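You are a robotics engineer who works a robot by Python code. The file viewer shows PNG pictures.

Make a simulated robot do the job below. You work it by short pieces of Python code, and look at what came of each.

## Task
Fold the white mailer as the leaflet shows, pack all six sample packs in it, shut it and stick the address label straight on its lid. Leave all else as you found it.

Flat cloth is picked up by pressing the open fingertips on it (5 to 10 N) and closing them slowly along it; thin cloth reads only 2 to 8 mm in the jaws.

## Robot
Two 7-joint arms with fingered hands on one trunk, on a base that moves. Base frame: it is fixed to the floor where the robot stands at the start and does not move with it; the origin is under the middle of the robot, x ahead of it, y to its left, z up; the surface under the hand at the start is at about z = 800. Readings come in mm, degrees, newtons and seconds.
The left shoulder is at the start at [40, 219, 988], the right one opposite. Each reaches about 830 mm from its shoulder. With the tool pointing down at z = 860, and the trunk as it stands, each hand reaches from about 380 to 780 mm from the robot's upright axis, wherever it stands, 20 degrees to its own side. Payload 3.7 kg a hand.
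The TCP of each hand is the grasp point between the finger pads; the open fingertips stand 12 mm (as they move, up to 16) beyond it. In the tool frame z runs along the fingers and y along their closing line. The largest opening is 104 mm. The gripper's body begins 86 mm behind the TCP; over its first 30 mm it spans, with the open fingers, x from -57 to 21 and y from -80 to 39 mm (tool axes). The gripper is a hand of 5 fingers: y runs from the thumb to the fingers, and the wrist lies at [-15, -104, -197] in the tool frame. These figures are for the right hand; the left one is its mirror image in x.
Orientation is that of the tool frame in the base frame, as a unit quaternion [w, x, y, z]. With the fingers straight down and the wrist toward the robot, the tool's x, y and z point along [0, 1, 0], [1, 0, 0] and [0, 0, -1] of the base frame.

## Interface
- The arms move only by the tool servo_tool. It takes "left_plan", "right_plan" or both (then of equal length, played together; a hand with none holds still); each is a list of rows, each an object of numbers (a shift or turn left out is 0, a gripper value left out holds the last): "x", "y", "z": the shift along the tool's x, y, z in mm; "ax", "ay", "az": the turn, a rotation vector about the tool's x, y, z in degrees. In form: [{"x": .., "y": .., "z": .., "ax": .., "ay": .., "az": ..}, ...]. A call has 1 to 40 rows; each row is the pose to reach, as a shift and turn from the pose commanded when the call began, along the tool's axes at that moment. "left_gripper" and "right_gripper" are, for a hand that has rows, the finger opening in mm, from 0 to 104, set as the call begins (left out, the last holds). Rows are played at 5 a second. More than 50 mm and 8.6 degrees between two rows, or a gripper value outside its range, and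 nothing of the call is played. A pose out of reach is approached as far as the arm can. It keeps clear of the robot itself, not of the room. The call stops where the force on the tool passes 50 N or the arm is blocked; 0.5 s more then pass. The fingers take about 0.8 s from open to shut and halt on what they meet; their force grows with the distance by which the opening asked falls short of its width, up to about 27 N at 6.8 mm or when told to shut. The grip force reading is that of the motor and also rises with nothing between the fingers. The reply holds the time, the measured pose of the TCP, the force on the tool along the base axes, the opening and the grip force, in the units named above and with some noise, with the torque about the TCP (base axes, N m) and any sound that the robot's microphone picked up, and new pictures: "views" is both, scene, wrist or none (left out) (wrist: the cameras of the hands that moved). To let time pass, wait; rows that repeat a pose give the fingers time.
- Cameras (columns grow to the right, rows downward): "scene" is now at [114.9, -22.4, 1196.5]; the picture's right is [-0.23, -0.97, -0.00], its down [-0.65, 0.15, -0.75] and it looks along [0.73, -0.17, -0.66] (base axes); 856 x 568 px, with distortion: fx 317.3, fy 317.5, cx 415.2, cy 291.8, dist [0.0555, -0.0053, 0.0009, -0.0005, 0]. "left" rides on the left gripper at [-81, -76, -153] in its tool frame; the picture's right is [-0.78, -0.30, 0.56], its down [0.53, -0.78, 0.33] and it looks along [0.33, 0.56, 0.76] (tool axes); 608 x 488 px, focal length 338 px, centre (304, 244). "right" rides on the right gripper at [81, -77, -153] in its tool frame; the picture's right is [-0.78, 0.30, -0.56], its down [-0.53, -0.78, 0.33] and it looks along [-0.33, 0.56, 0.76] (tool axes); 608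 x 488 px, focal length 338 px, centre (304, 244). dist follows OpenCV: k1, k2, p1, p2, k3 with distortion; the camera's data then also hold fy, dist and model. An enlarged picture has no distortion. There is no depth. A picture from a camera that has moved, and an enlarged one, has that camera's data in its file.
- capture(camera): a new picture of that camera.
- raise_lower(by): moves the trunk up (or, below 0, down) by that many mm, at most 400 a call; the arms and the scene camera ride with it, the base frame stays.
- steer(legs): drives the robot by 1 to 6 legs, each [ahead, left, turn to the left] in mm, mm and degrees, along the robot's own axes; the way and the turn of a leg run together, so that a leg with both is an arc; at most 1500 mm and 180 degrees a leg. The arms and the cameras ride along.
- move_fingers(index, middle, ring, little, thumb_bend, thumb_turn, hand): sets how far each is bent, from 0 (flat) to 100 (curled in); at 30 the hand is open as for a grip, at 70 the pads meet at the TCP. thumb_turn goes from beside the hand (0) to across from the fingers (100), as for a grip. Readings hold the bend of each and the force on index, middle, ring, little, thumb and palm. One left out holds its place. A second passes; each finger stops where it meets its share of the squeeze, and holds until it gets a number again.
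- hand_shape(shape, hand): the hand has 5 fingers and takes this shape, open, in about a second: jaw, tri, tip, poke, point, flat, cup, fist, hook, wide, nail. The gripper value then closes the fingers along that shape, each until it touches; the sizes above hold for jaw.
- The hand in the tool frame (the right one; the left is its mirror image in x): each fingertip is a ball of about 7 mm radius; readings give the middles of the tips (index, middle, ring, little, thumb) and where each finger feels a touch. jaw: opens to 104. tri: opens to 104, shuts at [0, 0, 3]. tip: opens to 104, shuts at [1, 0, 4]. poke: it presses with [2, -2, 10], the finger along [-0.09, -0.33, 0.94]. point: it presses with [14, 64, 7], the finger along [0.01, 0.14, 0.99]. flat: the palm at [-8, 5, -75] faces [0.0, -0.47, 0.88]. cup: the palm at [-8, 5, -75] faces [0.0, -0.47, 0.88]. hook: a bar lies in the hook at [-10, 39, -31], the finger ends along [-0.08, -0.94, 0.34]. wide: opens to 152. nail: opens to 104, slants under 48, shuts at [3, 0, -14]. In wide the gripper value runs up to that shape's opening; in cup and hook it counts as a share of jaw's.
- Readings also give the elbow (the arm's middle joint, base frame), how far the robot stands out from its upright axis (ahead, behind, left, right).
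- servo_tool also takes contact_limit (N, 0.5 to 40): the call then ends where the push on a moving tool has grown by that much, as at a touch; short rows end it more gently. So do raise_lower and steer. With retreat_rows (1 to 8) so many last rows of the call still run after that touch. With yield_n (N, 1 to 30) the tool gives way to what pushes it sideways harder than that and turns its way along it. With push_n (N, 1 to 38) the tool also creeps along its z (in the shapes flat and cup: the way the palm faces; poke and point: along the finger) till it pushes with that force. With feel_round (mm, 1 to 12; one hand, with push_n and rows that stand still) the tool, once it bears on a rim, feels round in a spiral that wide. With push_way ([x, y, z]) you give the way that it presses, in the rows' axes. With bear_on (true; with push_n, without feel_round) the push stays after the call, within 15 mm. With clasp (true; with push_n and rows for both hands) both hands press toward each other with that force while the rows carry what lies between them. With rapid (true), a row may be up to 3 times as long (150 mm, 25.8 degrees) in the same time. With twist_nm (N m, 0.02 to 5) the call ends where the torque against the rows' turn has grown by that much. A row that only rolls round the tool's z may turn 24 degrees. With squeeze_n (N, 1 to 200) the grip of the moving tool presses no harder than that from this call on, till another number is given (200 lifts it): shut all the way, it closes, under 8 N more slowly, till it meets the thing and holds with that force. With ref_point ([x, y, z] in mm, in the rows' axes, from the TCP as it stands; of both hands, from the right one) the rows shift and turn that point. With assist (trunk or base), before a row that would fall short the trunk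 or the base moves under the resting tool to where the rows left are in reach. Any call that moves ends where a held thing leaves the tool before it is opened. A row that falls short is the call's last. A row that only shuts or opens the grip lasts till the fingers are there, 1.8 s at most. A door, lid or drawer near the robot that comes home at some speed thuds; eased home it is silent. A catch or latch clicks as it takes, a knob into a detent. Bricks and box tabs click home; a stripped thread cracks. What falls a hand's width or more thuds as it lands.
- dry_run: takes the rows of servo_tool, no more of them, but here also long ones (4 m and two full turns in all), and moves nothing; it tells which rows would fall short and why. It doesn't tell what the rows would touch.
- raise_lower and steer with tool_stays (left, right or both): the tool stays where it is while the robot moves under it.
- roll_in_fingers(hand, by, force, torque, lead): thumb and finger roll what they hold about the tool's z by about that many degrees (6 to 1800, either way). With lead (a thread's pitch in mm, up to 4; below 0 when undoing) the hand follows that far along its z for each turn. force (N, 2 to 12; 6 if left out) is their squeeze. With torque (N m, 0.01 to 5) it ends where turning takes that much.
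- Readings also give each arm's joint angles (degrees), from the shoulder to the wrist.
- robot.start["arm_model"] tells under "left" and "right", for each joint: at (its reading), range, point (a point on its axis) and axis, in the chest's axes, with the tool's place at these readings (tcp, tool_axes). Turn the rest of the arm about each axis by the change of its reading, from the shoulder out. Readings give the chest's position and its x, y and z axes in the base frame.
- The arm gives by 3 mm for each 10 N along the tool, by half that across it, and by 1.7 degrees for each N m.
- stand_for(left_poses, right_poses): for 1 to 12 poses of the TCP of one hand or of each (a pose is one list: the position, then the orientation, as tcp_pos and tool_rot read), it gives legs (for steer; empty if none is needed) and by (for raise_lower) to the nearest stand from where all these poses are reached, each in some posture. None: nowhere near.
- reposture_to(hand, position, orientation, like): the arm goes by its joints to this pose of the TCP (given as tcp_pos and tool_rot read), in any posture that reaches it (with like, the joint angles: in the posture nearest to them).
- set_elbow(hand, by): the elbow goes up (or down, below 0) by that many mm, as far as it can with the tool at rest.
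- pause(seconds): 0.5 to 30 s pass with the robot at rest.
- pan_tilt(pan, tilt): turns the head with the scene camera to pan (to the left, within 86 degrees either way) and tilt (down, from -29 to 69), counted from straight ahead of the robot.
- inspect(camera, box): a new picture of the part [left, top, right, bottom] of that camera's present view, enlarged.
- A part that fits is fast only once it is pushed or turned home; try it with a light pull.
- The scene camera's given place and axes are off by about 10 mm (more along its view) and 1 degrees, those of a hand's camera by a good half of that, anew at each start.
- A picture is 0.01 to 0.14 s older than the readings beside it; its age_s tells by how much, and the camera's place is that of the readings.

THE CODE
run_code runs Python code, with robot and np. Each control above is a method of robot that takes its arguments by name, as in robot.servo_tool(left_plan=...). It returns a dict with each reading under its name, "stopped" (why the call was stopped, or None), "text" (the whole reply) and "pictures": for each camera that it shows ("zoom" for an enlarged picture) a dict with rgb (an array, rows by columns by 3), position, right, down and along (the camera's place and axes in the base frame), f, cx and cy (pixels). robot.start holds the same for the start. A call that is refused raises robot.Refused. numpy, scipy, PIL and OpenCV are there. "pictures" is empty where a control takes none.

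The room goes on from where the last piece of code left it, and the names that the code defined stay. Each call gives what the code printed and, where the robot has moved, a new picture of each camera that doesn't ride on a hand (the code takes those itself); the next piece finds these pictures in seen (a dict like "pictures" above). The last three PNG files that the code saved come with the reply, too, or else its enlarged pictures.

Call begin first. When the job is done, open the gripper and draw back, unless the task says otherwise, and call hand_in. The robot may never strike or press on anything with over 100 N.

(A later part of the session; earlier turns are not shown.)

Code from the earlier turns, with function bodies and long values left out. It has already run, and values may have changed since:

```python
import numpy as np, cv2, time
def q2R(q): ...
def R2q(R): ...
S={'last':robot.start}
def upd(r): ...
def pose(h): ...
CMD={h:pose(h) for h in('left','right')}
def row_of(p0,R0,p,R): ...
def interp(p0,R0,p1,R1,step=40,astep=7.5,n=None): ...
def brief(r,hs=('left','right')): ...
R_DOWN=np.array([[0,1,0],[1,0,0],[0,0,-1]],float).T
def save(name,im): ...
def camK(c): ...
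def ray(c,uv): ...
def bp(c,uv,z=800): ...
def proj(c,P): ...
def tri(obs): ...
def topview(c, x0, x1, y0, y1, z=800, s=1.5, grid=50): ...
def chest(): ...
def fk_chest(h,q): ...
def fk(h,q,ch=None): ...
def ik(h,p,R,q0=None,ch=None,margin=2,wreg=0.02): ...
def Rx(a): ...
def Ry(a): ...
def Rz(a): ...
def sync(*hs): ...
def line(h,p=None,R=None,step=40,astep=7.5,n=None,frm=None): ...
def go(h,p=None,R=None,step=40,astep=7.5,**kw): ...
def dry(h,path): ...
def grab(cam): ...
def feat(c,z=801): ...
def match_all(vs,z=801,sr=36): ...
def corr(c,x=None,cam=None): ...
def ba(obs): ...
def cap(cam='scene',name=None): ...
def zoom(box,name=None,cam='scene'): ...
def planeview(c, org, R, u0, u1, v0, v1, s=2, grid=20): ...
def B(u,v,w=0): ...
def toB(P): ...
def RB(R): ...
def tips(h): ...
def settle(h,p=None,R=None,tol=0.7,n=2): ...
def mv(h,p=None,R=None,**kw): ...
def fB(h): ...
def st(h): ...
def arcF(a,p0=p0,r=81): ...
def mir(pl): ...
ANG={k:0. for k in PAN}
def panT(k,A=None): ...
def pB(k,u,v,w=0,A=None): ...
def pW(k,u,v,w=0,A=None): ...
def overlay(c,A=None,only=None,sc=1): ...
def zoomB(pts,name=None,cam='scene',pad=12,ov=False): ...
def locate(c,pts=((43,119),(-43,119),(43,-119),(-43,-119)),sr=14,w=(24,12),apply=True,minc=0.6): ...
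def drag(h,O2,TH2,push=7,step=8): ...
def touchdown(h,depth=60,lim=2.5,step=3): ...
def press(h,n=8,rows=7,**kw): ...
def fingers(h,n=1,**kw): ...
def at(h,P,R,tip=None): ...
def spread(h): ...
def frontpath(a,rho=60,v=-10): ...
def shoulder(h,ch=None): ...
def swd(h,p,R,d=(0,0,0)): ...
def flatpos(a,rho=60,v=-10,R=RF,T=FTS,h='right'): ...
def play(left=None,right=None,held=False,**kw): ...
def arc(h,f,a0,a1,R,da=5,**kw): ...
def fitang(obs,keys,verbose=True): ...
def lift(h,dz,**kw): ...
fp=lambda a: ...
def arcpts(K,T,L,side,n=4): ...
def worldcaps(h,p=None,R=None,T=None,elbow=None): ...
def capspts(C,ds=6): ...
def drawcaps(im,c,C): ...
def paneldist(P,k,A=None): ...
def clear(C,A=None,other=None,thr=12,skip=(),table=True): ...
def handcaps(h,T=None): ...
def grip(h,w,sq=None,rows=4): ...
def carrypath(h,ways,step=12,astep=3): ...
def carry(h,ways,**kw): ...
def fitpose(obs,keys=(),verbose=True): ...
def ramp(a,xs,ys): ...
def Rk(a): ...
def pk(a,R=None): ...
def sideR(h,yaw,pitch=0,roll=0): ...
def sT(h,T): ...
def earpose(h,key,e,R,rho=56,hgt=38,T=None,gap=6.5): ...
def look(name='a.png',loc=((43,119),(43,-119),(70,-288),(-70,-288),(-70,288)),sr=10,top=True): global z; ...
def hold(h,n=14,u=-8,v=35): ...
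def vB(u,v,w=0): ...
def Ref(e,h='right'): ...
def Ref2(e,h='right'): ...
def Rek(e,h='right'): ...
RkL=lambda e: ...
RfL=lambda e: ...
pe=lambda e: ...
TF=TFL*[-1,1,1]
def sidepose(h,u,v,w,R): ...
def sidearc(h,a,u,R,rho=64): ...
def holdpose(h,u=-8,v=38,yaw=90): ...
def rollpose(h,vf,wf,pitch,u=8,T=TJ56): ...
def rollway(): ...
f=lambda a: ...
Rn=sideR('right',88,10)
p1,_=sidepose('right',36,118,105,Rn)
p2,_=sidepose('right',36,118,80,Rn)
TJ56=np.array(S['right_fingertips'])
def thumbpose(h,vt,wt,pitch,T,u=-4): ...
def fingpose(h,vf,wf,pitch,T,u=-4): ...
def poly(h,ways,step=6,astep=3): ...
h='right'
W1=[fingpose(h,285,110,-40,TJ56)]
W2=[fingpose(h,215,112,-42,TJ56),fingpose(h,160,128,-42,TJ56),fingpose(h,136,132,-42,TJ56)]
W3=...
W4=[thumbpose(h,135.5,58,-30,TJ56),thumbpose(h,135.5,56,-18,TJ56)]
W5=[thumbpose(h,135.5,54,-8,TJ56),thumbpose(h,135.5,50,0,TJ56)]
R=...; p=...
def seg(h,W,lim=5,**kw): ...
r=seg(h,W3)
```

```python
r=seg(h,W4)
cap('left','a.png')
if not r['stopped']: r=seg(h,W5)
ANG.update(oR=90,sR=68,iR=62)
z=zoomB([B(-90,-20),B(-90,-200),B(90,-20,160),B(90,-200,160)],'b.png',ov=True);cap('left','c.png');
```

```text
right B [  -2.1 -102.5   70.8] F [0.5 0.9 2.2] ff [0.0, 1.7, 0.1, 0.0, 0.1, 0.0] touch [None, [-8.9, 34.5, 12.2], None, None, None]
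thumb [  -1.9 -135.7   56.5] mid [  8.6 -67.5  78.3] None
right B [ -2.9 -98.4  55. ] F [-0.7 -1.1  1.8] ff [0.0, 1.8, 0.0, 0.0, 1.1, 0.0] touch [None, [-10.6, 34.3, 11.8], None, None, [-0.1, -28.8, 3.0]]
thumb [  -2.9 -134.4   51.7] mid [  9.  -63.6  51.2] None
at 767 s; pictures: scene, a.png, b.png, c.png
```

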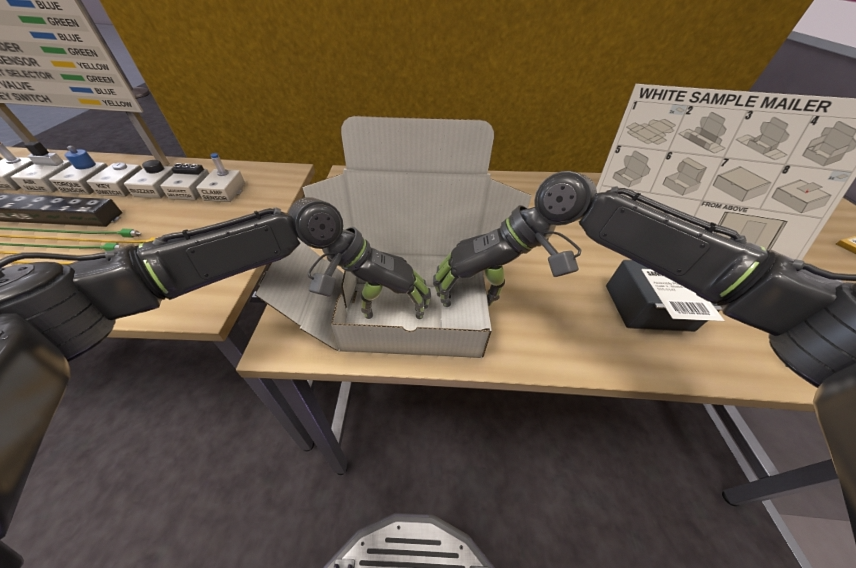

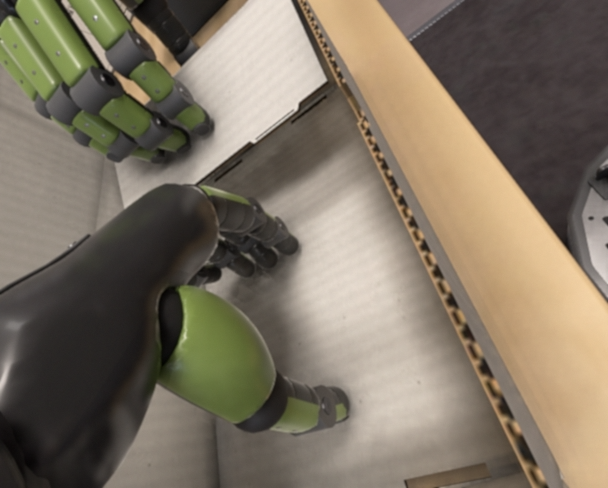

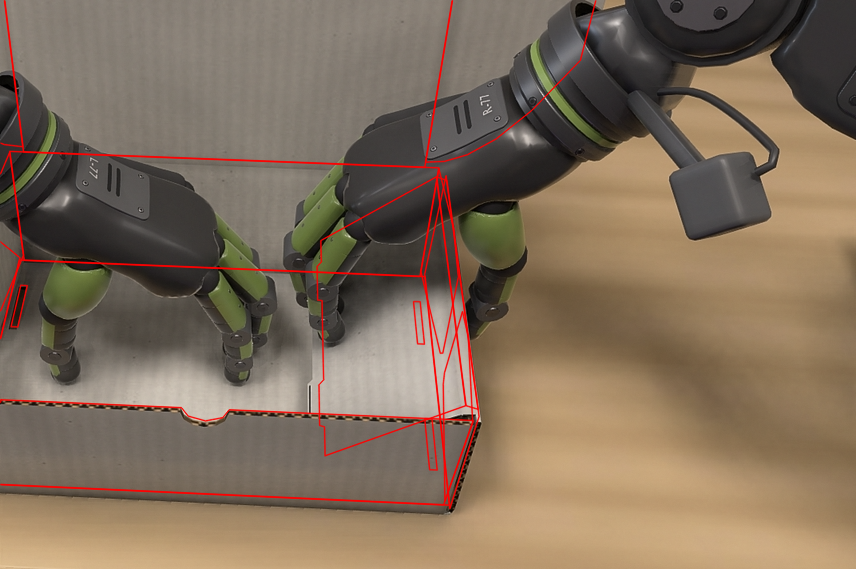

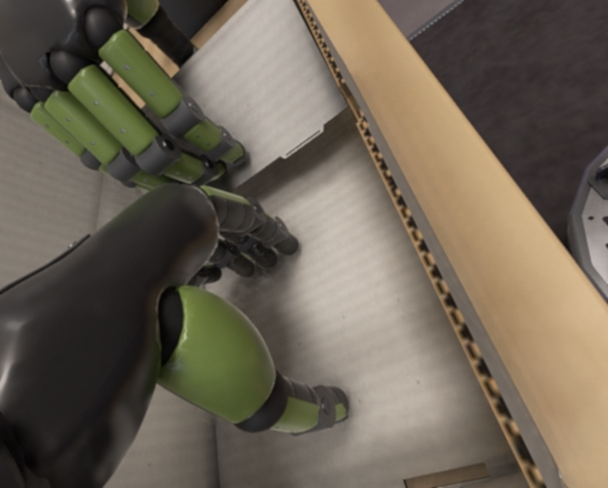

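```python
def closestep(h,w,wt,sq=10,vt=135.8):
    T=TJ56.copy();T[4,1]=-(w/2+8)
    p,R=thumbpose(h,vt,wt,0,T)
    play(**{h:line(h,p,R,step=3)+[(p,R)]},quiet=True)
    r=play(**{h:[(p,R)]*3,h+'_gripper':w},squeeze_n=sq,quiet=True)
    print(w,'width',S[h+'_width'],'F',fB(h).round(1),'ff',S[h+'_finger forces'],'thumb',toB(tips(h))[4].round(1),'mid',toB(tips(h))[1].round(1),[l for l in r['text'].split('\n') if 'ound' in l or 'click' in l]);return r
for w,wt in((48,46),(40,42),(32,39),(25,37)): closestep(h,w,wt)
z=zoomB([B(-90,-20),B(-90,-200),B(90,-20,160),B(90,-200,160)],'b.png');cap('left','c.png');
```

```text
48 width 44.2 F [ 0.2 -2.4  0.3] ff [0.9, 0.3, 0.3, 0.1, 3.4, 0.0] thumb [  -1.9 -133.2   49.1] mid [  8.7 -73.4  48.1] []
40 width 39.1 F [-0.6 -2.3  1.3] ff [1.7, 0.6, 0.2, 0.0, 4.5, 0.1] thumb [  -1.3 -133.5   44.1] mid [  9.6 -81.4  44. ] []
  !! ['stopped in row 3 (right hand): the held thing left the tool; the commanded pose is now the measured one']
32 width 29.1 F [ 0.9 -0.4  1.2] ff [1.3, 0.8, 0.0, 0.0, 2.9, 0.1] thumb [  -4.3 -133.7   40.3] mid [  6.8 -91.1  38.2] []
  !! ['stopped in row 3 (right hand): the held thing left the tool; the commanded pose is now the measured one']
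25 width 23.1 F [-0.7  0.4  1.5] ff [2.0, 0.6, 0.4, 0.1, 2.3, 0.1] thumb [  -4.8 -134.4   38.1] mid [  5.4 -96.6  36.3] []
at 778 s; pictures: scene, b.png, c.png
```

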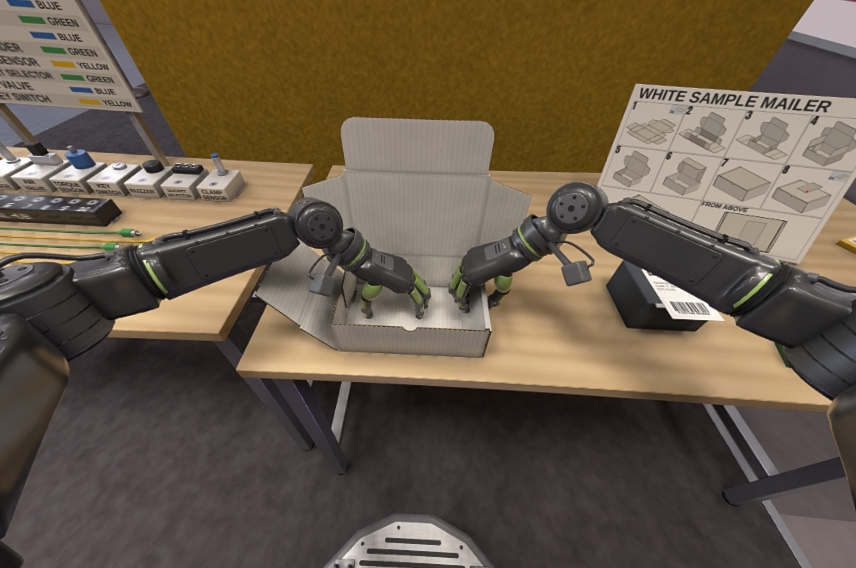

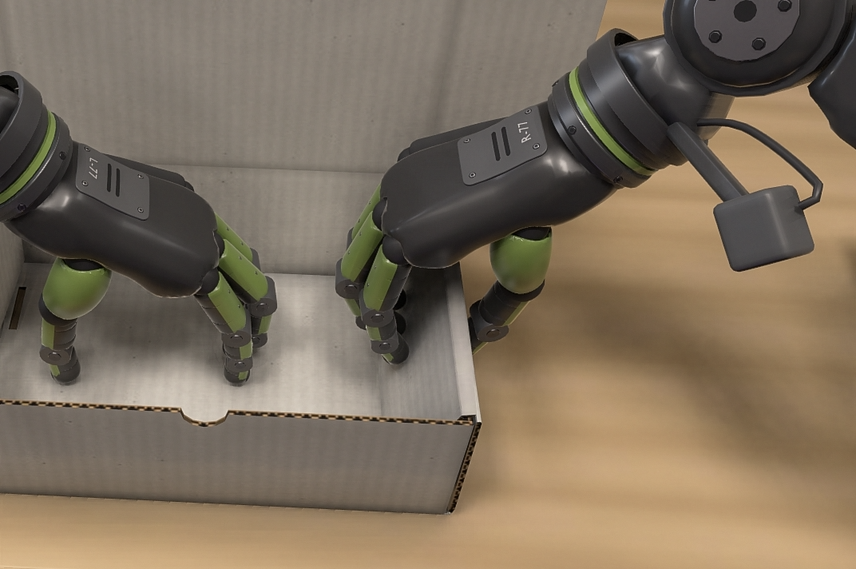

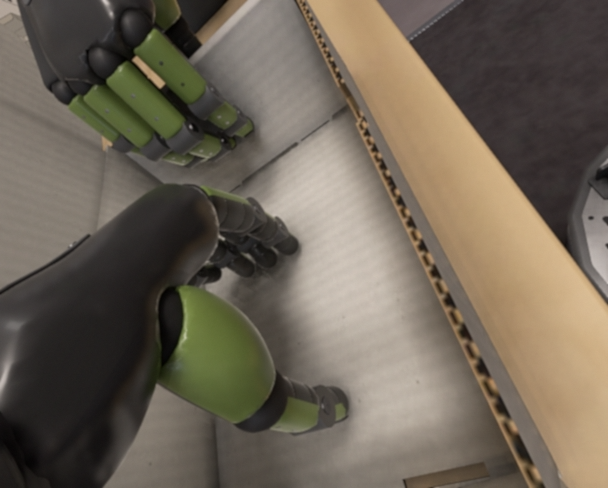

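```python
for w,wt in((18,35),(12,34),(6,34)):
    r=closestep(h,w,wt,sq=12,vt=135.3)
print(r['text'])
z=zoomB([B(-90,-20),B(-90,-200),B(90,-20,160),B(90,-200,160)],'b.png');cap('left','c.png');
```

```text
!! ['stopped in row 3 (right hand): the held thing left the tool; the commanded pose is now the measured one']
18 width 22.1 F [0.4 3.8 1.7] ff [7.0, 3.3, 1.9, 0.1, 8.3, 0.0] thumb [  -5.1 -133.5   37.7] mid [  7.8 -99.7  35.6] []
12 width 22.1 F [1.4 6.2 3.9] ff [8.3, 4.3, 2.6, 0.0, 7.6, 0.0] thumb [  -4.9 -133.6   36.9] mid [   7.6 -101.    35.4] []
6 width 21.2 F [1.3 9.6 3.9] ff [9.0, 5.0, 3.0, 0.2, 6.9, 0.1] thumb [  -3.8 -134.2   38.1] mid [   8.3 -100.5   35.9] []
time_s: 783.4
left_tcp_pos: [464.9, 400.2, 812.6]
left_tool_rot: [0.006, 0.999, 0.042, 0.001]
left_ft_force: [0.1, -2.8, 15.9]
left_mean force: [0.25, -3.27, 16.25]
left_still pressing with: 16
left_wrist_torque: [0.69, 0.11, 0.04]
left_width: 77.9
left_finger_force: 0.3
left_shape: jaw
left_bend: [40.0, 39.0, 39.0, 40.0, 41.0, 99.0]
left_finger forces: [0.1, 1.1, 0.0, 0.0, 14.8, 0.0]
left_fingertips: [[-5.1, 45.9, 3.8], [11.0, 46.6, 3.8], [27.1, 48.4, -0.2], [42.8, 48.0, -14.1], [0.9, -46.8, 3.5]]
left_touch: [-, [7.5, 48.1, 13.0], -, -, [-3.9, -53.6, 9.9]]
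left_joint angles: [73.5, 35.0, -81.2, 90.3, 98.2, -57.6, -37.4]
left_elbow: [281.8, 733.1, 1016.9]
right_tcp_pos: [464.9, 245.3, 842.7]
right_tool_rot: [0.004, 0.002, 1.0, 0.004]
right_ft_force: [1.4, 9.6, 3.9]
right_mean force: [0.39, 9.43, 3.77]
right_wrist_torque: [0.13, -0.04, 0.09]
right_width: 21.2
right_finger_force: 12.3
right_shape: jaw
right_bend: [61.0, 61.0, 62.0, 66.0, 62.0, 100.0]
right_finger forces: [9.0, 5.0, 3.0, 0.2, 6.9, 0.1]
right_fingertips: [[5.4, 19.1, 4.0], [-11.4, 19.0, 4.5], [-27.2, 17.8, -0.5], [-41.3, 15.0, -12.2], [0.8, -14.6, 2.0]]
right_touch: [[6.1, 15.5, 5.5], [-11.1, 14.0, 4.4], [-27.0, 12.6, 2.4], -, [0.8, -8.4, 1.9]]
right_joint angles: [73.2, 40.9, -75.3, 90.5, 103.7, -66.2, -47.4]
right_elbow: [265.5, -64.4, 1026.2]
right joints allow a turn about the tool's z of: [200.0, -130.0]
trunk travel left (down, up): [-331.0, 141.0]
robot x, y, heading: [-16.9, 352.3, 0.2]
stands out: [547.0, 384.0, 456.0, 485.0]
chest position: [-17.8, 350.9, 1093.2]
chest axes: [[1.0, -0.0025, -0.0005], [0.0025, 1.0, -0.0006], [0.0005, 0.0006, 1.0]]
head pan, tilt: [3.0, 48.0]
at 783 s; pictures: scene, b.png, c.png
```

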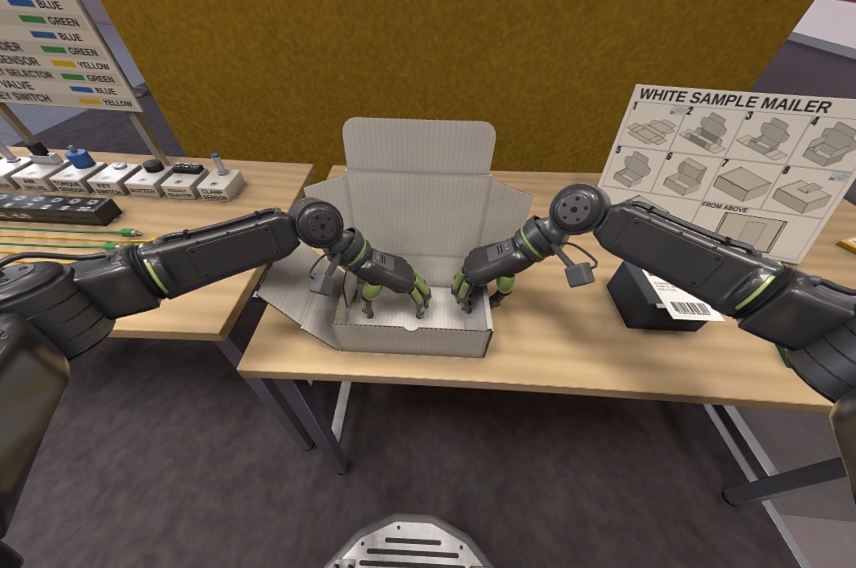

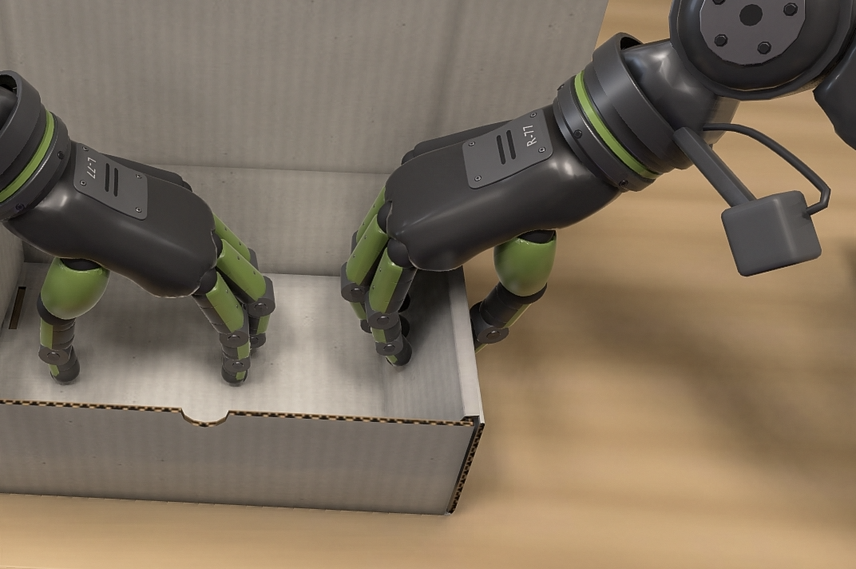

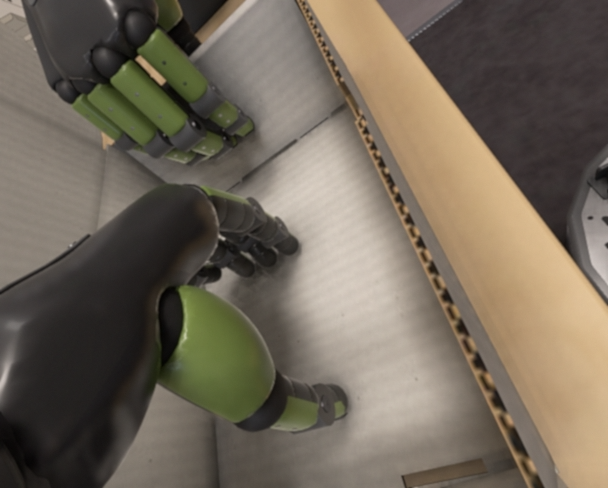

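```python
sync('right');R=sideR('right',90,0)
play(right=line('right',B(-4,-116.5,38),R,n=2)+[(B(-4,-116.5,38),R)]*2,right_gripper=27,quiet=True);st('right')
r=go('right',B(-4,-117.5,29),R,step=2,contact_limit=6,quiet=True);st('right');sync('right')
r=play(right=[CMD['right']]*8,right_gripper=4,squeeze_n=24,yield_n=3,quiet=True);sync('right')
print(S['right_width']);st('right');print(toB(tips('right')))
print([l for l in r['text'].split('\n') if not l.startswith(('left_','right_'))])
z=zoomB([B(-90,-20),B(-90,-200),B(90,-20,160),B(90,-200,160)],'b.png');cap('left','c.png');
```

```text
right B [  -3.7 -120.8   37. ] F [-1.3  4.3  2.8] ff [1.4, 1.5, 1.3, 0.2, 0.0, 0.0] touch [[6.4, 17.9, 7.0], [-11.3, 16.3, 5.5], [-28.5, 15.7, 2.7], None, None]
right B [  -3.3 -118.9   29.9] F [0.3 7.4 7.4] ff [3.3, 2.7, 2.2, 0.4, 0.1, 0.1] touch [[5.4, 18.1, 6.0], [-9.9, 18.6, 6.1], [-27.4, 16.6, 2.7], [-43.0, 13.2, -10.7], None]
20.8
right B [  -4.  -121.3   28.8] F [ 1.4 -1.7  1.3] ff [10.9, 4.2, 1.7, 0.3, 19.3, 0.0] touch [[5.4, 15.1, 4.1], [-10.6, 15.0, 4.2], [-27.1, 14.0, 1.1], [-43.6, 10.3, -11.0], [0.4, -6.3, 1.1]]
[[ -10.12 -103.08   25.54]
 [   7.58 -102.6    26.37]
 [  24.69 -103.3    28.91]
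 [  39.92 -104.89   40.56]
 [  -3.94 -133.41   27.42]]
['time_s: 788.0', "right joints allow a turn about the tool's z of: [200.0, -130.0]", 'trunk travel left (down, up): [-331.0, 141.0]', 'robot x, y, heading: [-16.9, 352.3, 0.1]', 'stands out: [547.0, 384.0, 455.0, 484.0]', 'chest position: [-15.7, 348.4, 1093.4]', 'chest axes: [[1.0, -0.0027, -0.0009], [0.0027, 1.0, 0.001], [0.0009, -0.001, 1.0]]', 'head pan, tilt: [3.0, 48.0]']
at 788 s; pictures: scene, b.png, c.png
```

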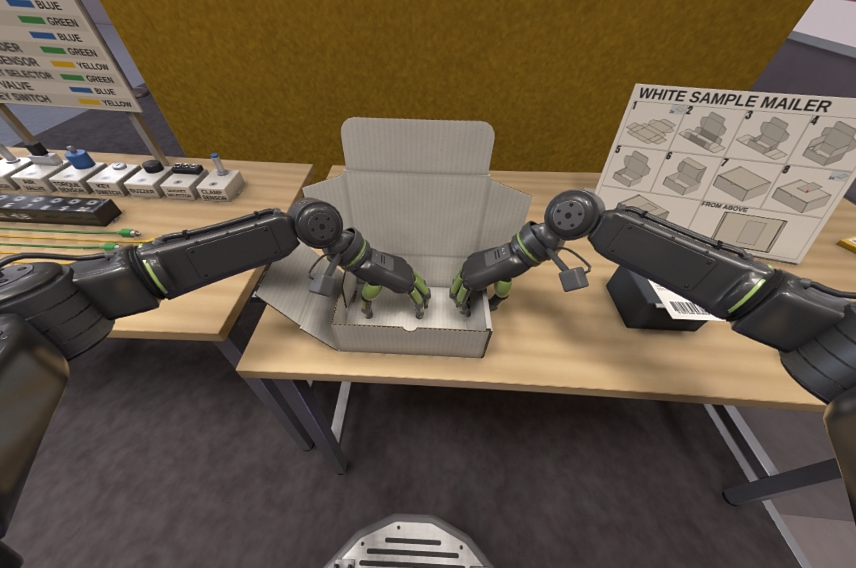

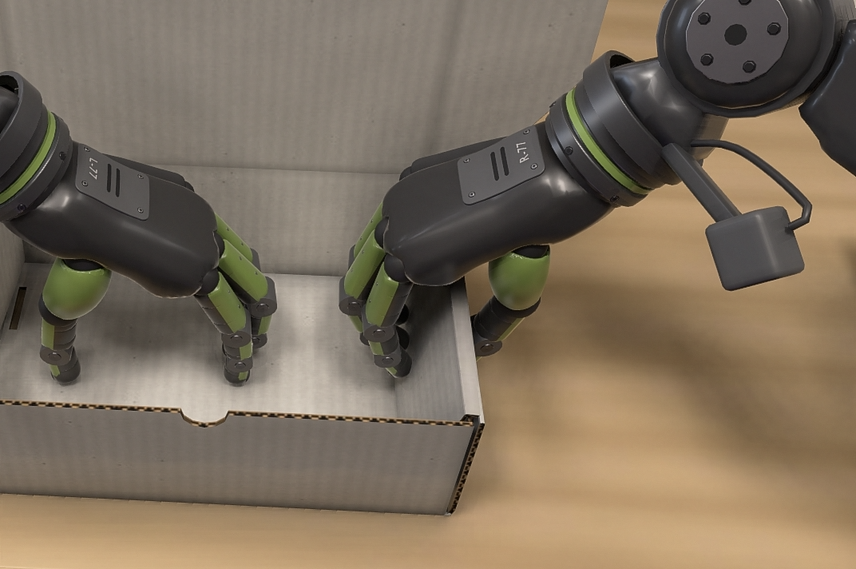

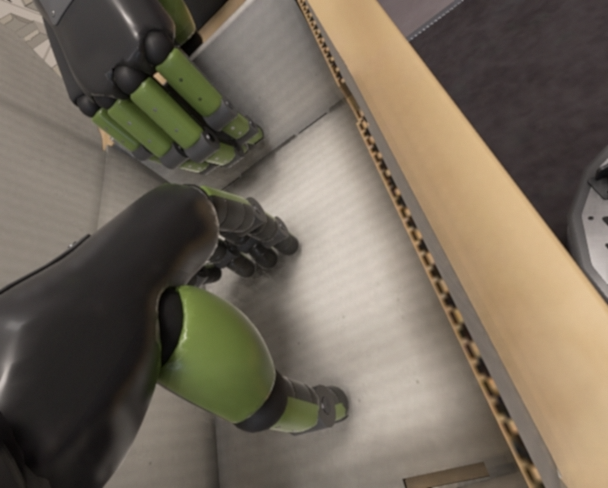

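```python
zoomB([B(-90,-100,60),B(-90,-140,60),B(-60,-100,95),B(-60,-140,95)],'a.png',pad=6)
zoomB([B(-70,-90,0),B(-70,-125,0),B(0,-90,0),B(0,-125,25)],'b.png',cam='left',pad=10)
cap('right','c.png');
```

```text
at 788 s; pictures: a.png, b.png, c.png
```

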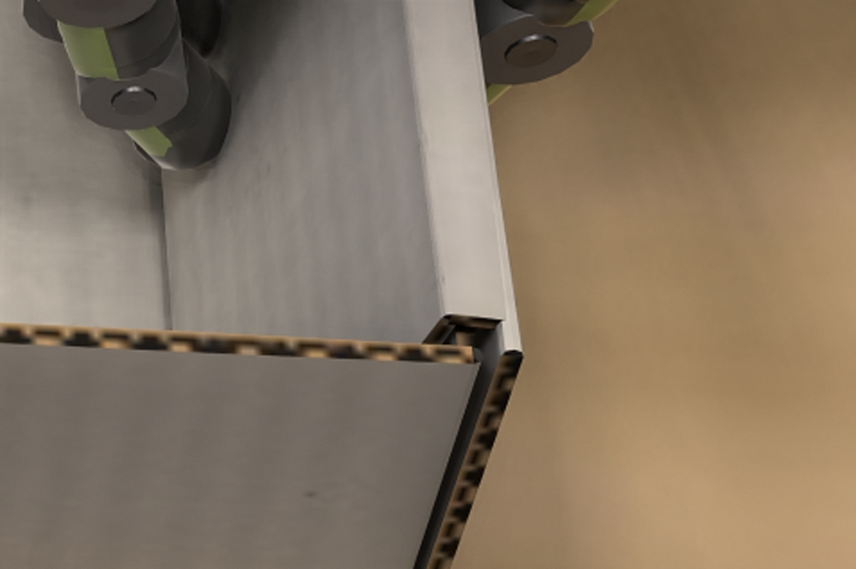

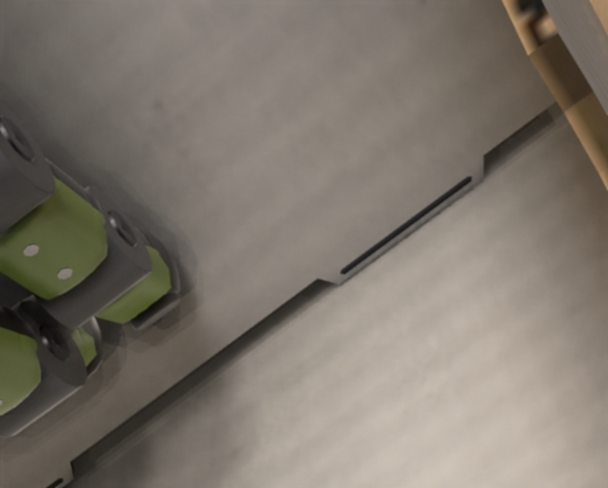

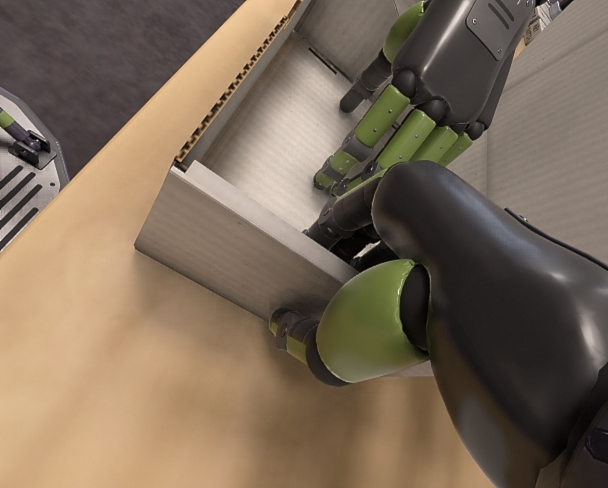

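```python
def snd(r): return [l for l in r['text'].split('\n') if not l.startswith(('left_','right_','time','trunk','robot','stands','chest','head','right joints','left joints'))]
sync('right');p0=CMD['right'][0].copy()
for pit,dz in((-3,0.5),(-6,1.5),(-9,2.5)):
    R=sideR('right',90,pit);p=p0+[0,0,dz]
    r=play(right=line('right',p,R,n=2)+[(p,R)]*3,right_gripper=0,squeeze_n=200,quiet=True)
    print(pit,S['right_width'],snd(r));st('right')
    if S['right_width']<13:break
zoomB([B(-70,-90,0),B(-70,-125,0),B(0,-90,0),B(0,-125,25)],'b.png',cam='left',pad=10);
```

```text
-3 18.9 []
right B [  -4.1 -122.9   27.8] F [-0.3 -5.4  0. ] ff [10.7, 3.5, 1.0, 0.3, 21.1, 0.1] touch [[4.7, 13.2, 4.4], [-11.1, 13.2, 2.9], [-28.1, 11.8, -0.5], None, [-0.1, -5.3, 0.3]]
-6 13.4 []
right B [  -5.8 -122.3   28.4] F [-0.5 -4.6 -4.2] ff [10.7, 3.2, 1.2, 1.1, 20.9, 0.0] touch [[4.5, 8.0, 2.0], [-10.0, 8.2, 2.1], [-27.0, 8.2, -1.9], [-42.9, 9.0, -13.7], [1.3, -0.8, 0.9]]
-9 12.2 []
right B [  -4.9 -122.    29. ] F [ 1.4 -5.5 -5.3] ff [11.1, 3.5, 1.2, 1.3, 21.6, 0.1] touch [[6.9, 8.4, 2.0], [-9.7, 8.2, 2.7], [-27.0, 7.9, -2.6], [-42.2, 10.1, -13.2], [0.8, -1.0, 1.3]]
at 792 s; pictures: scene, b.png
```

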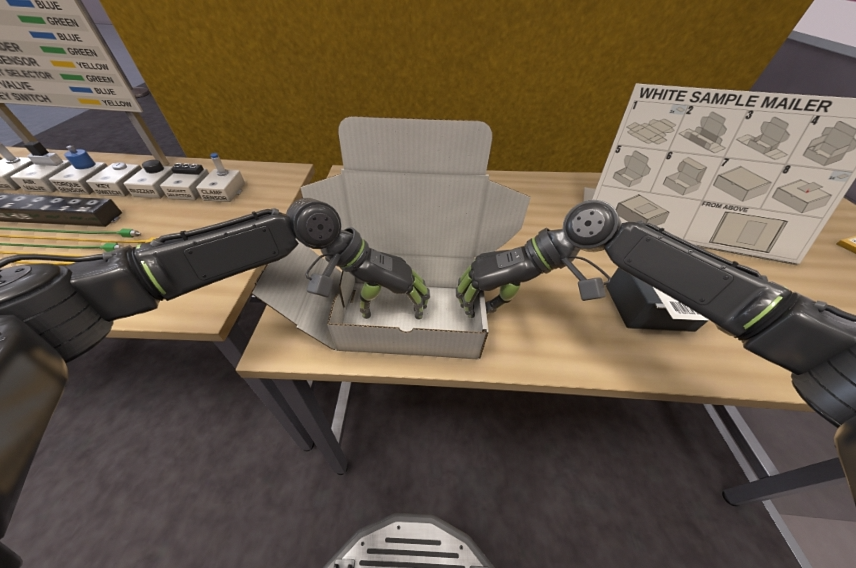

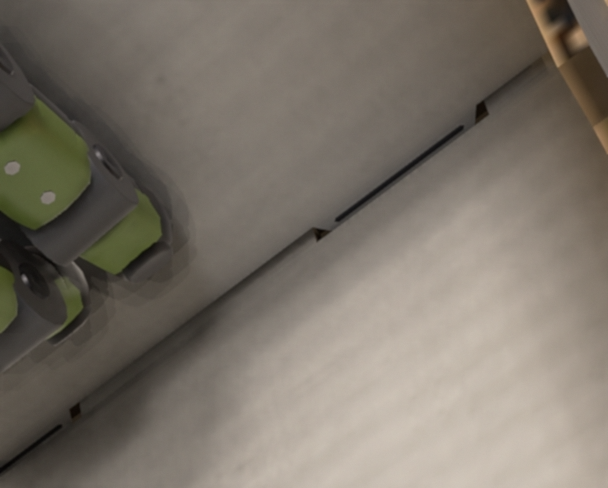

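```python
for pit,dz in((-4,0.5),(0,-1.5),(3,-3)):
    R=sideR('right',90,pit);p=p0+[0,-1.5,dz]
    r=play(right=line('right',p,R,n=2)+[(p,R)]*3,quiet=True)
    print(pit,S['right_width'],snd(r),[k for k in r if not k.startswith(('left_','right_'))]);st('right')
zoomB([B(-70,-90,0),B(-70,-125,0),B(0,-90,0),B(0,-125,25)],'b.png',cam='left',pad=10);
zoomB([B(-90,-100,60),B(-90,-140,60),B(-60,-100,95),B(-60,-140,95)],'a.png',pad=6);
```

```text
-4 10.6 [] ['stopped', 'text', 'time_s', "right joints allow a turn about the tool's z of", 'trunk travel left (down, up)', 'robot x, y, heading', 'stands out', 'chest position', 'chest axes', 'head pan, tilt', 'pictures']
right B [  -4.5 -122.2   28.8] F [-2.2 -2.3 -2.3] ff [12.3, 4.4, 1.2, 0.7, 21.2, 0.0] touch [[6.2, 9.5, 3.1], [-10.4, 7.9, 1.9], [-26.5, 8.5, -2.2], [-40.9, 9.5, -12.8], [1.0, -0.8, 0.5]]
0 10.5 [] ['stopped', 'text', 'time_s', "right joints allow a turn about the tool's z of", 'trunk travel left (down, up)', 'robot x, y, heading', 'stands out', 'chest position', 'chest axes', 'head pan, tilt', 'pictures']
right B [  -5.8 -121.7   28.7] F [-1.2 -3.7  1.7] ff [11.9, 4.5, 1.2, 0.1, 21.3, 0.1] touch [[7.2, 7.9, 3.7], [-9.9, 8.2, 2.4], [-27.7, 8.6, -0.7], None, [1.3, -1.0, 0.9]]
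3 10.7 [] ['stopped', 'text', 'time_s', "right joints allow a turn about the tool's z of", 'trunk travel left (down, up)', 'robot x, y, heading', 'stands out', 'chest position', 'chest axes', 'head pan, tilt', 'pictures']
right B [  -5.8 -121.6   28.7] F [-2.9 -1.8  3.6] ff [13.0, 4.7, 1.1, 0.0, 21.0, 0.0] touch [[6.4, 8.4, 3.4], [-10.1, 7.9, 2.7], [-26.7, 8.6, -0.7], None, [0.8, -0.5, 1.0]]
at 796 s; pictures: scene, b.png, a.png
```

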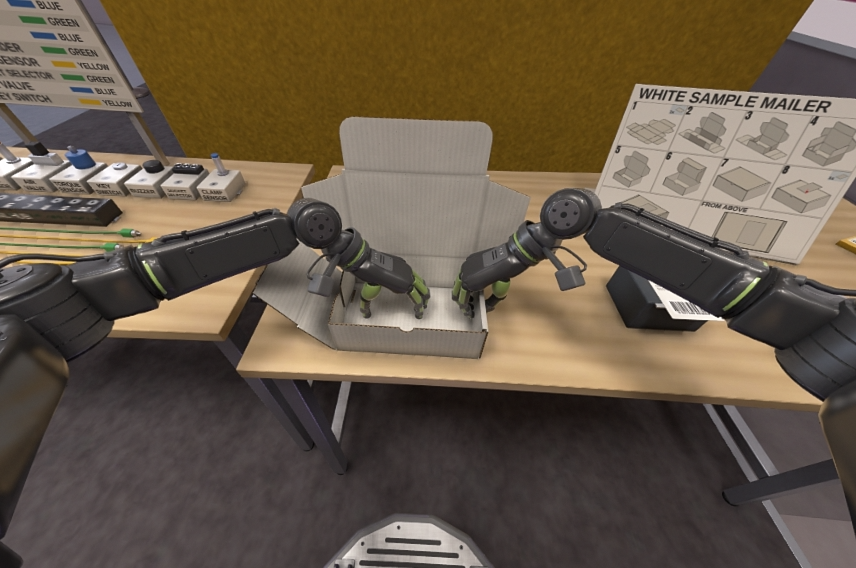

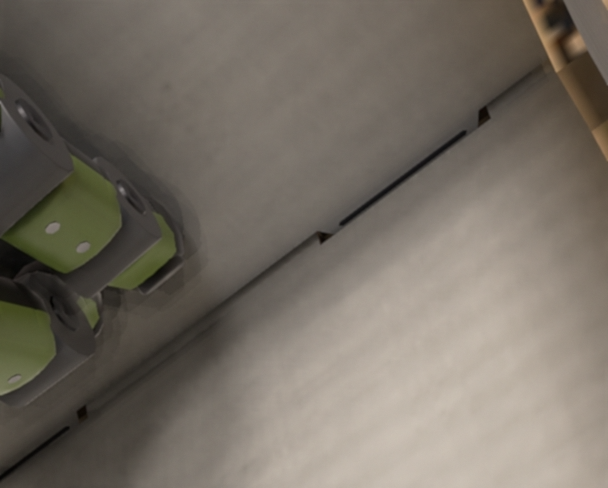

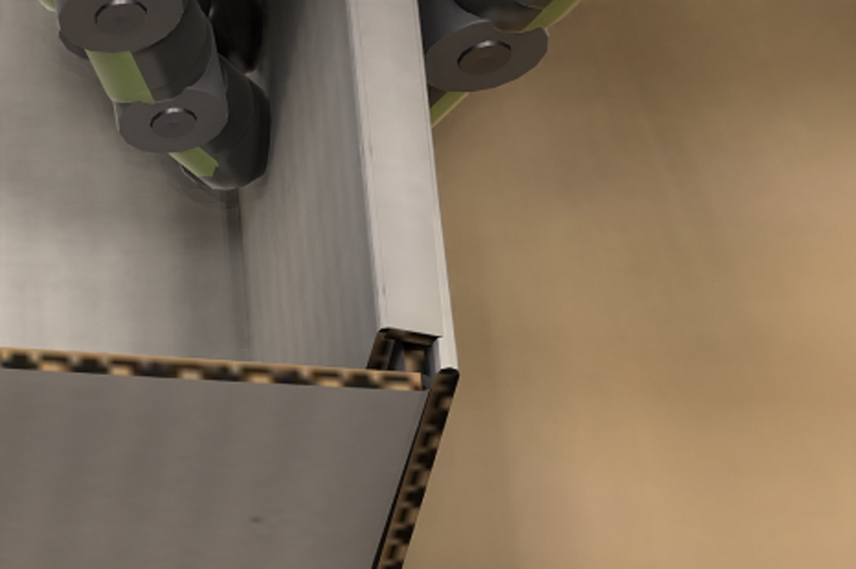

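```python
for pit,dz in((6,-4.5),(9,-6)):
    R=sideR('right',90,pit);p=p0+[0,-1.5,dz]
    r=play(right=line('right',p,R,n=2)+[(p,R)]*3,quiet=True)
    print(pit,S['right_width'],snd(r));st('right')
zoomB([B(-70,-90,0),B(-70,-125,0),B(0,-90,0),B(0,-125,25)],'a.png',cam='left',pad=10);
for w in(9,14,20):
    r=play(right=[CMD['right']]*4,right_gripper=w,quiet=True);print(w,S['right_width'],snd(r));st('right')
zoomB([B(-70,-90,0),B(-70,-125,0),B(0,-90,0),B(0,-125,25)],'b.png',cam='left',pad=10);
zoomB([B(-90,-100,60),B(-90,-140,60),B(-60,-100,95),B(-60,-140,95)],'c.png',pad=6);
```

```text
6 11.6 []
right B [  -6.2 -121.2   28.4] F [-3.4 -3.5  7. ] ff [14.2, 4.4, 0.9, 0.1, 23.4, 0.0] touch [[5.8, 7.6, 2.9], [-10.2, 8.0, 2.8], [-26.6, 6.9, -0.9], None, [1.3, -2.0, -0.2]]
  !! ['heard: click, click']
9 11.9 ['heard: click, click']
right B [  -5.9 -120.2   27.1] F [-3.8 -4.2 10.6] ff [14.9, 4.0, 0.5, 0.0, 24.1, 0.0] touch [[5.4, 8.6, 3.7], [-10.8, 6.4, 2.5], [-27.6, 7.0, 0.4], None, [0.9, -3.0, 0.6]]
  !! ['heard: click, click, click, click']
9 12.2 ['heard: click, click, click, click']
right B [  -5.6 -120.7   28.3] F [-1.8  0.3  0.9] ff [4.2, 0.4, 1.3, 0.0, 6.2, 0.0] touch [[6.0, 8.5, 4.0], [-11.2, 5.8, 3.4], [-27.8, 6.0, 2.0], None, [-0.3, -2.6, 1.5]]
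14 11.8 []
right B [  -5.6 -120.9   28.2] F [0.2 2.6 0.3] ff [0.6, 2.1, 0.2, 0.0, 0.9, 0.0] touch [[6.1, 8.1, 4.2], [-11.1, 8.1, 4.0], None, None, [0.3, -1.8, 0.8]]
20 18.7 []
right B [  -5.5 -122.1   27.1] F [ 0.5  1.  -0.6] ff [1.3, 0.4, 0.0, 0.0, 0.0, 0.1] touch [[6.5, 8.7, 4.2], None, None, None, None]
at 804 s; pictures: scene, a.png, b.png, c.png
```

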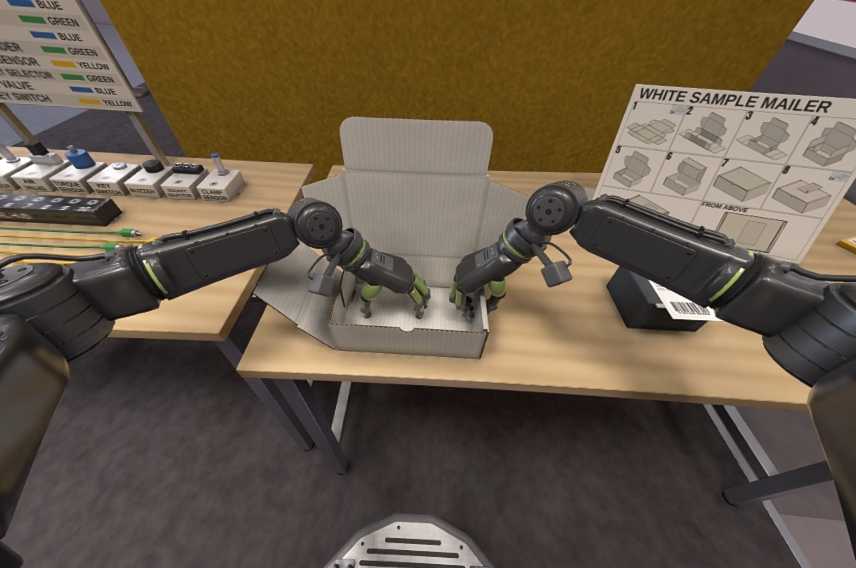

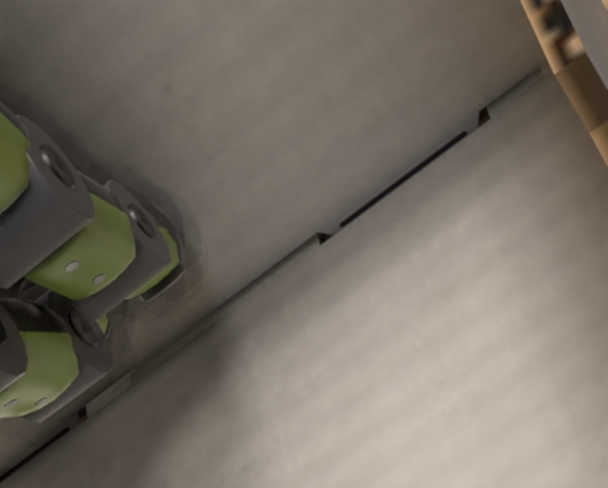

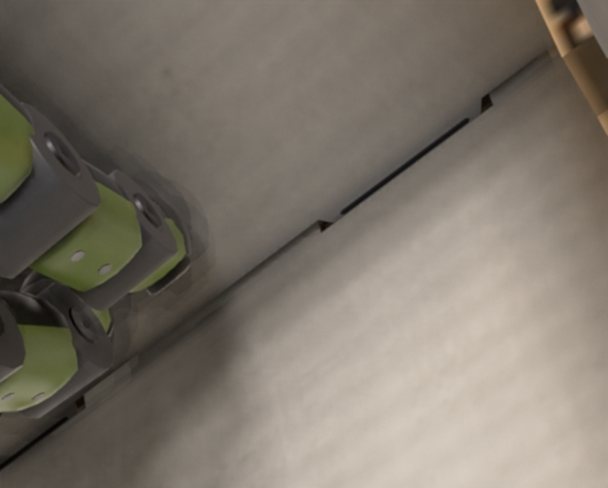

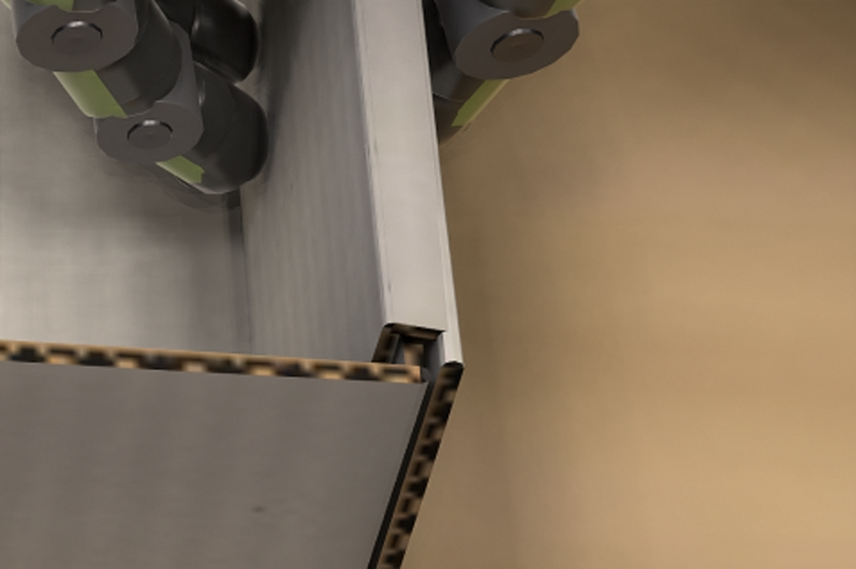

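```python
r=play(right=[CMD['right']]*5,right_gripper=40,quiet=True);print(S['right_width'],snd(r));st('right')
sync('right');R=sideR('right',90,0)
r=go('right',B(-4,-120,130),R,step=15,quiet=True);print(snd(r))
zoomB([B(-70,-90,0),B(-70,-125,0),B(70,-90,0),B(70,-125,85)],'a.png',cam='left',pad=10);
zoomB([B(-90,-100,0),B(-90,-140,0),B(90,-100,95),B(90,-140,95)],'b.png',pad=6);
zoomB([B(-70,-100,0),B(-70,-125,0),B(-15,-100,0),B(-15,-125,15)],'c.png',cam='left',pad=5);
```

```text
40.4 []
right B [  -5.4 -122.5   27.3] F [ 0.   0.  -0.2] ff [0.0, 0.0, 0.0, 0.0, 0.1, 0.1] touch [[6.5, 8.7, 4.2], None, None, None, None]
[]
at 807 s; pictures: scene, a.png, b.png, c.png
```

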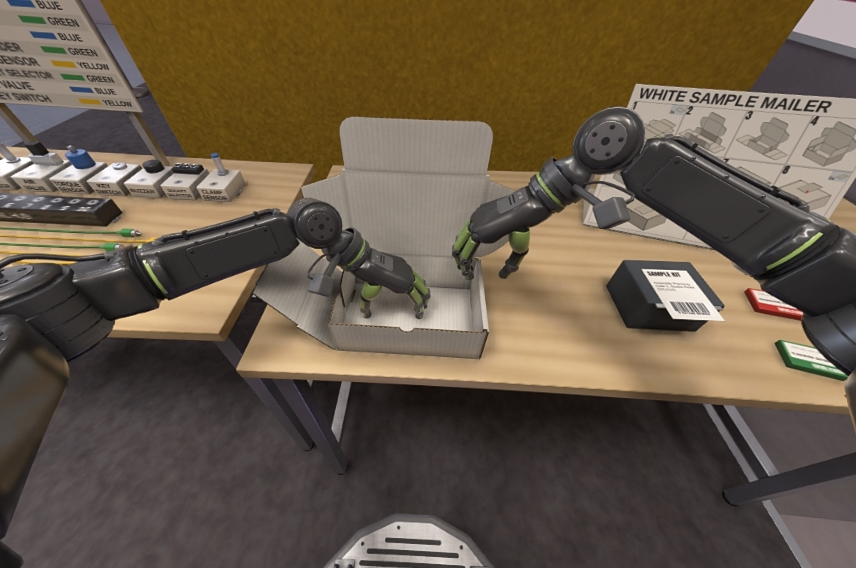

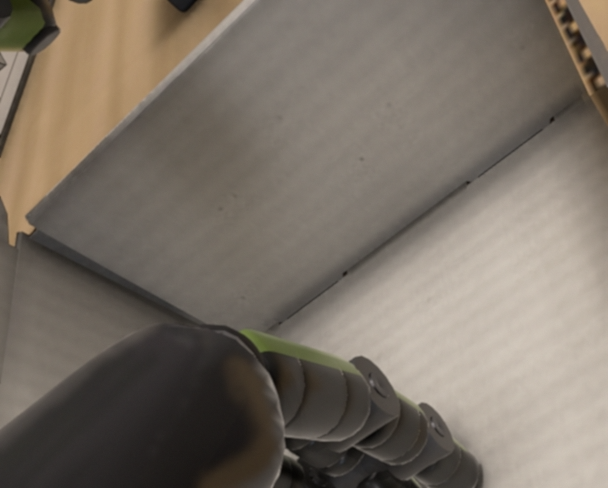

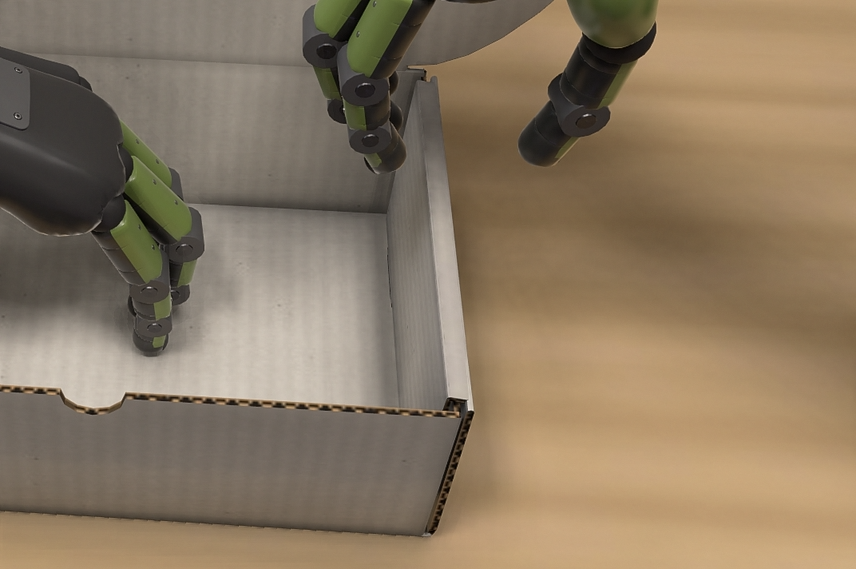

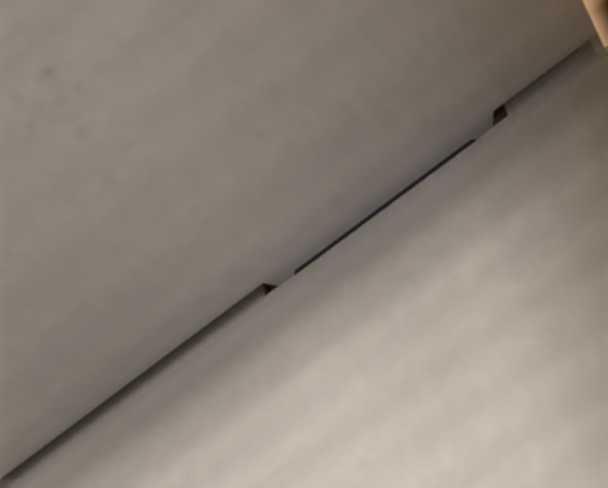

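```python
ANG.update(oR=90,sR=90,iR=90,eFR=90,eKR=90)
lift('left',150);mv('left',[430,690,1010],Rz(-80)@Ry(-20)@R_DOWN,left_gripper=56,squeeze_n=200)
mv('right',[440,150,1020],Rz(80)@R_DOWN,right_gripper=80)
z=zoomB([B(-120,230),B(-120,-150),B(100,200,250),B(100,-200,250),B(0,220,150)],'a.png',ov=True)
```

```text
left at B [-42.07 326.49 205.6 ] q [74.7, 72.8, -57.1, 81.5, 136.1, -86.2, -66.6] elbow [132.5, 869.0, 1075.8] F [-0.3, -1.7, -0.3] None
right at B [ -26.54 -213.1   218.6 ] q [87.3, 54.0, -62.7, 95.7, 113.1, -84.8, -34.5] elbow [220.2, -115.2, 1092.3] F [-0.2, 0.7, 0.2] None
at 816 s; pictures: scene, a.png
```

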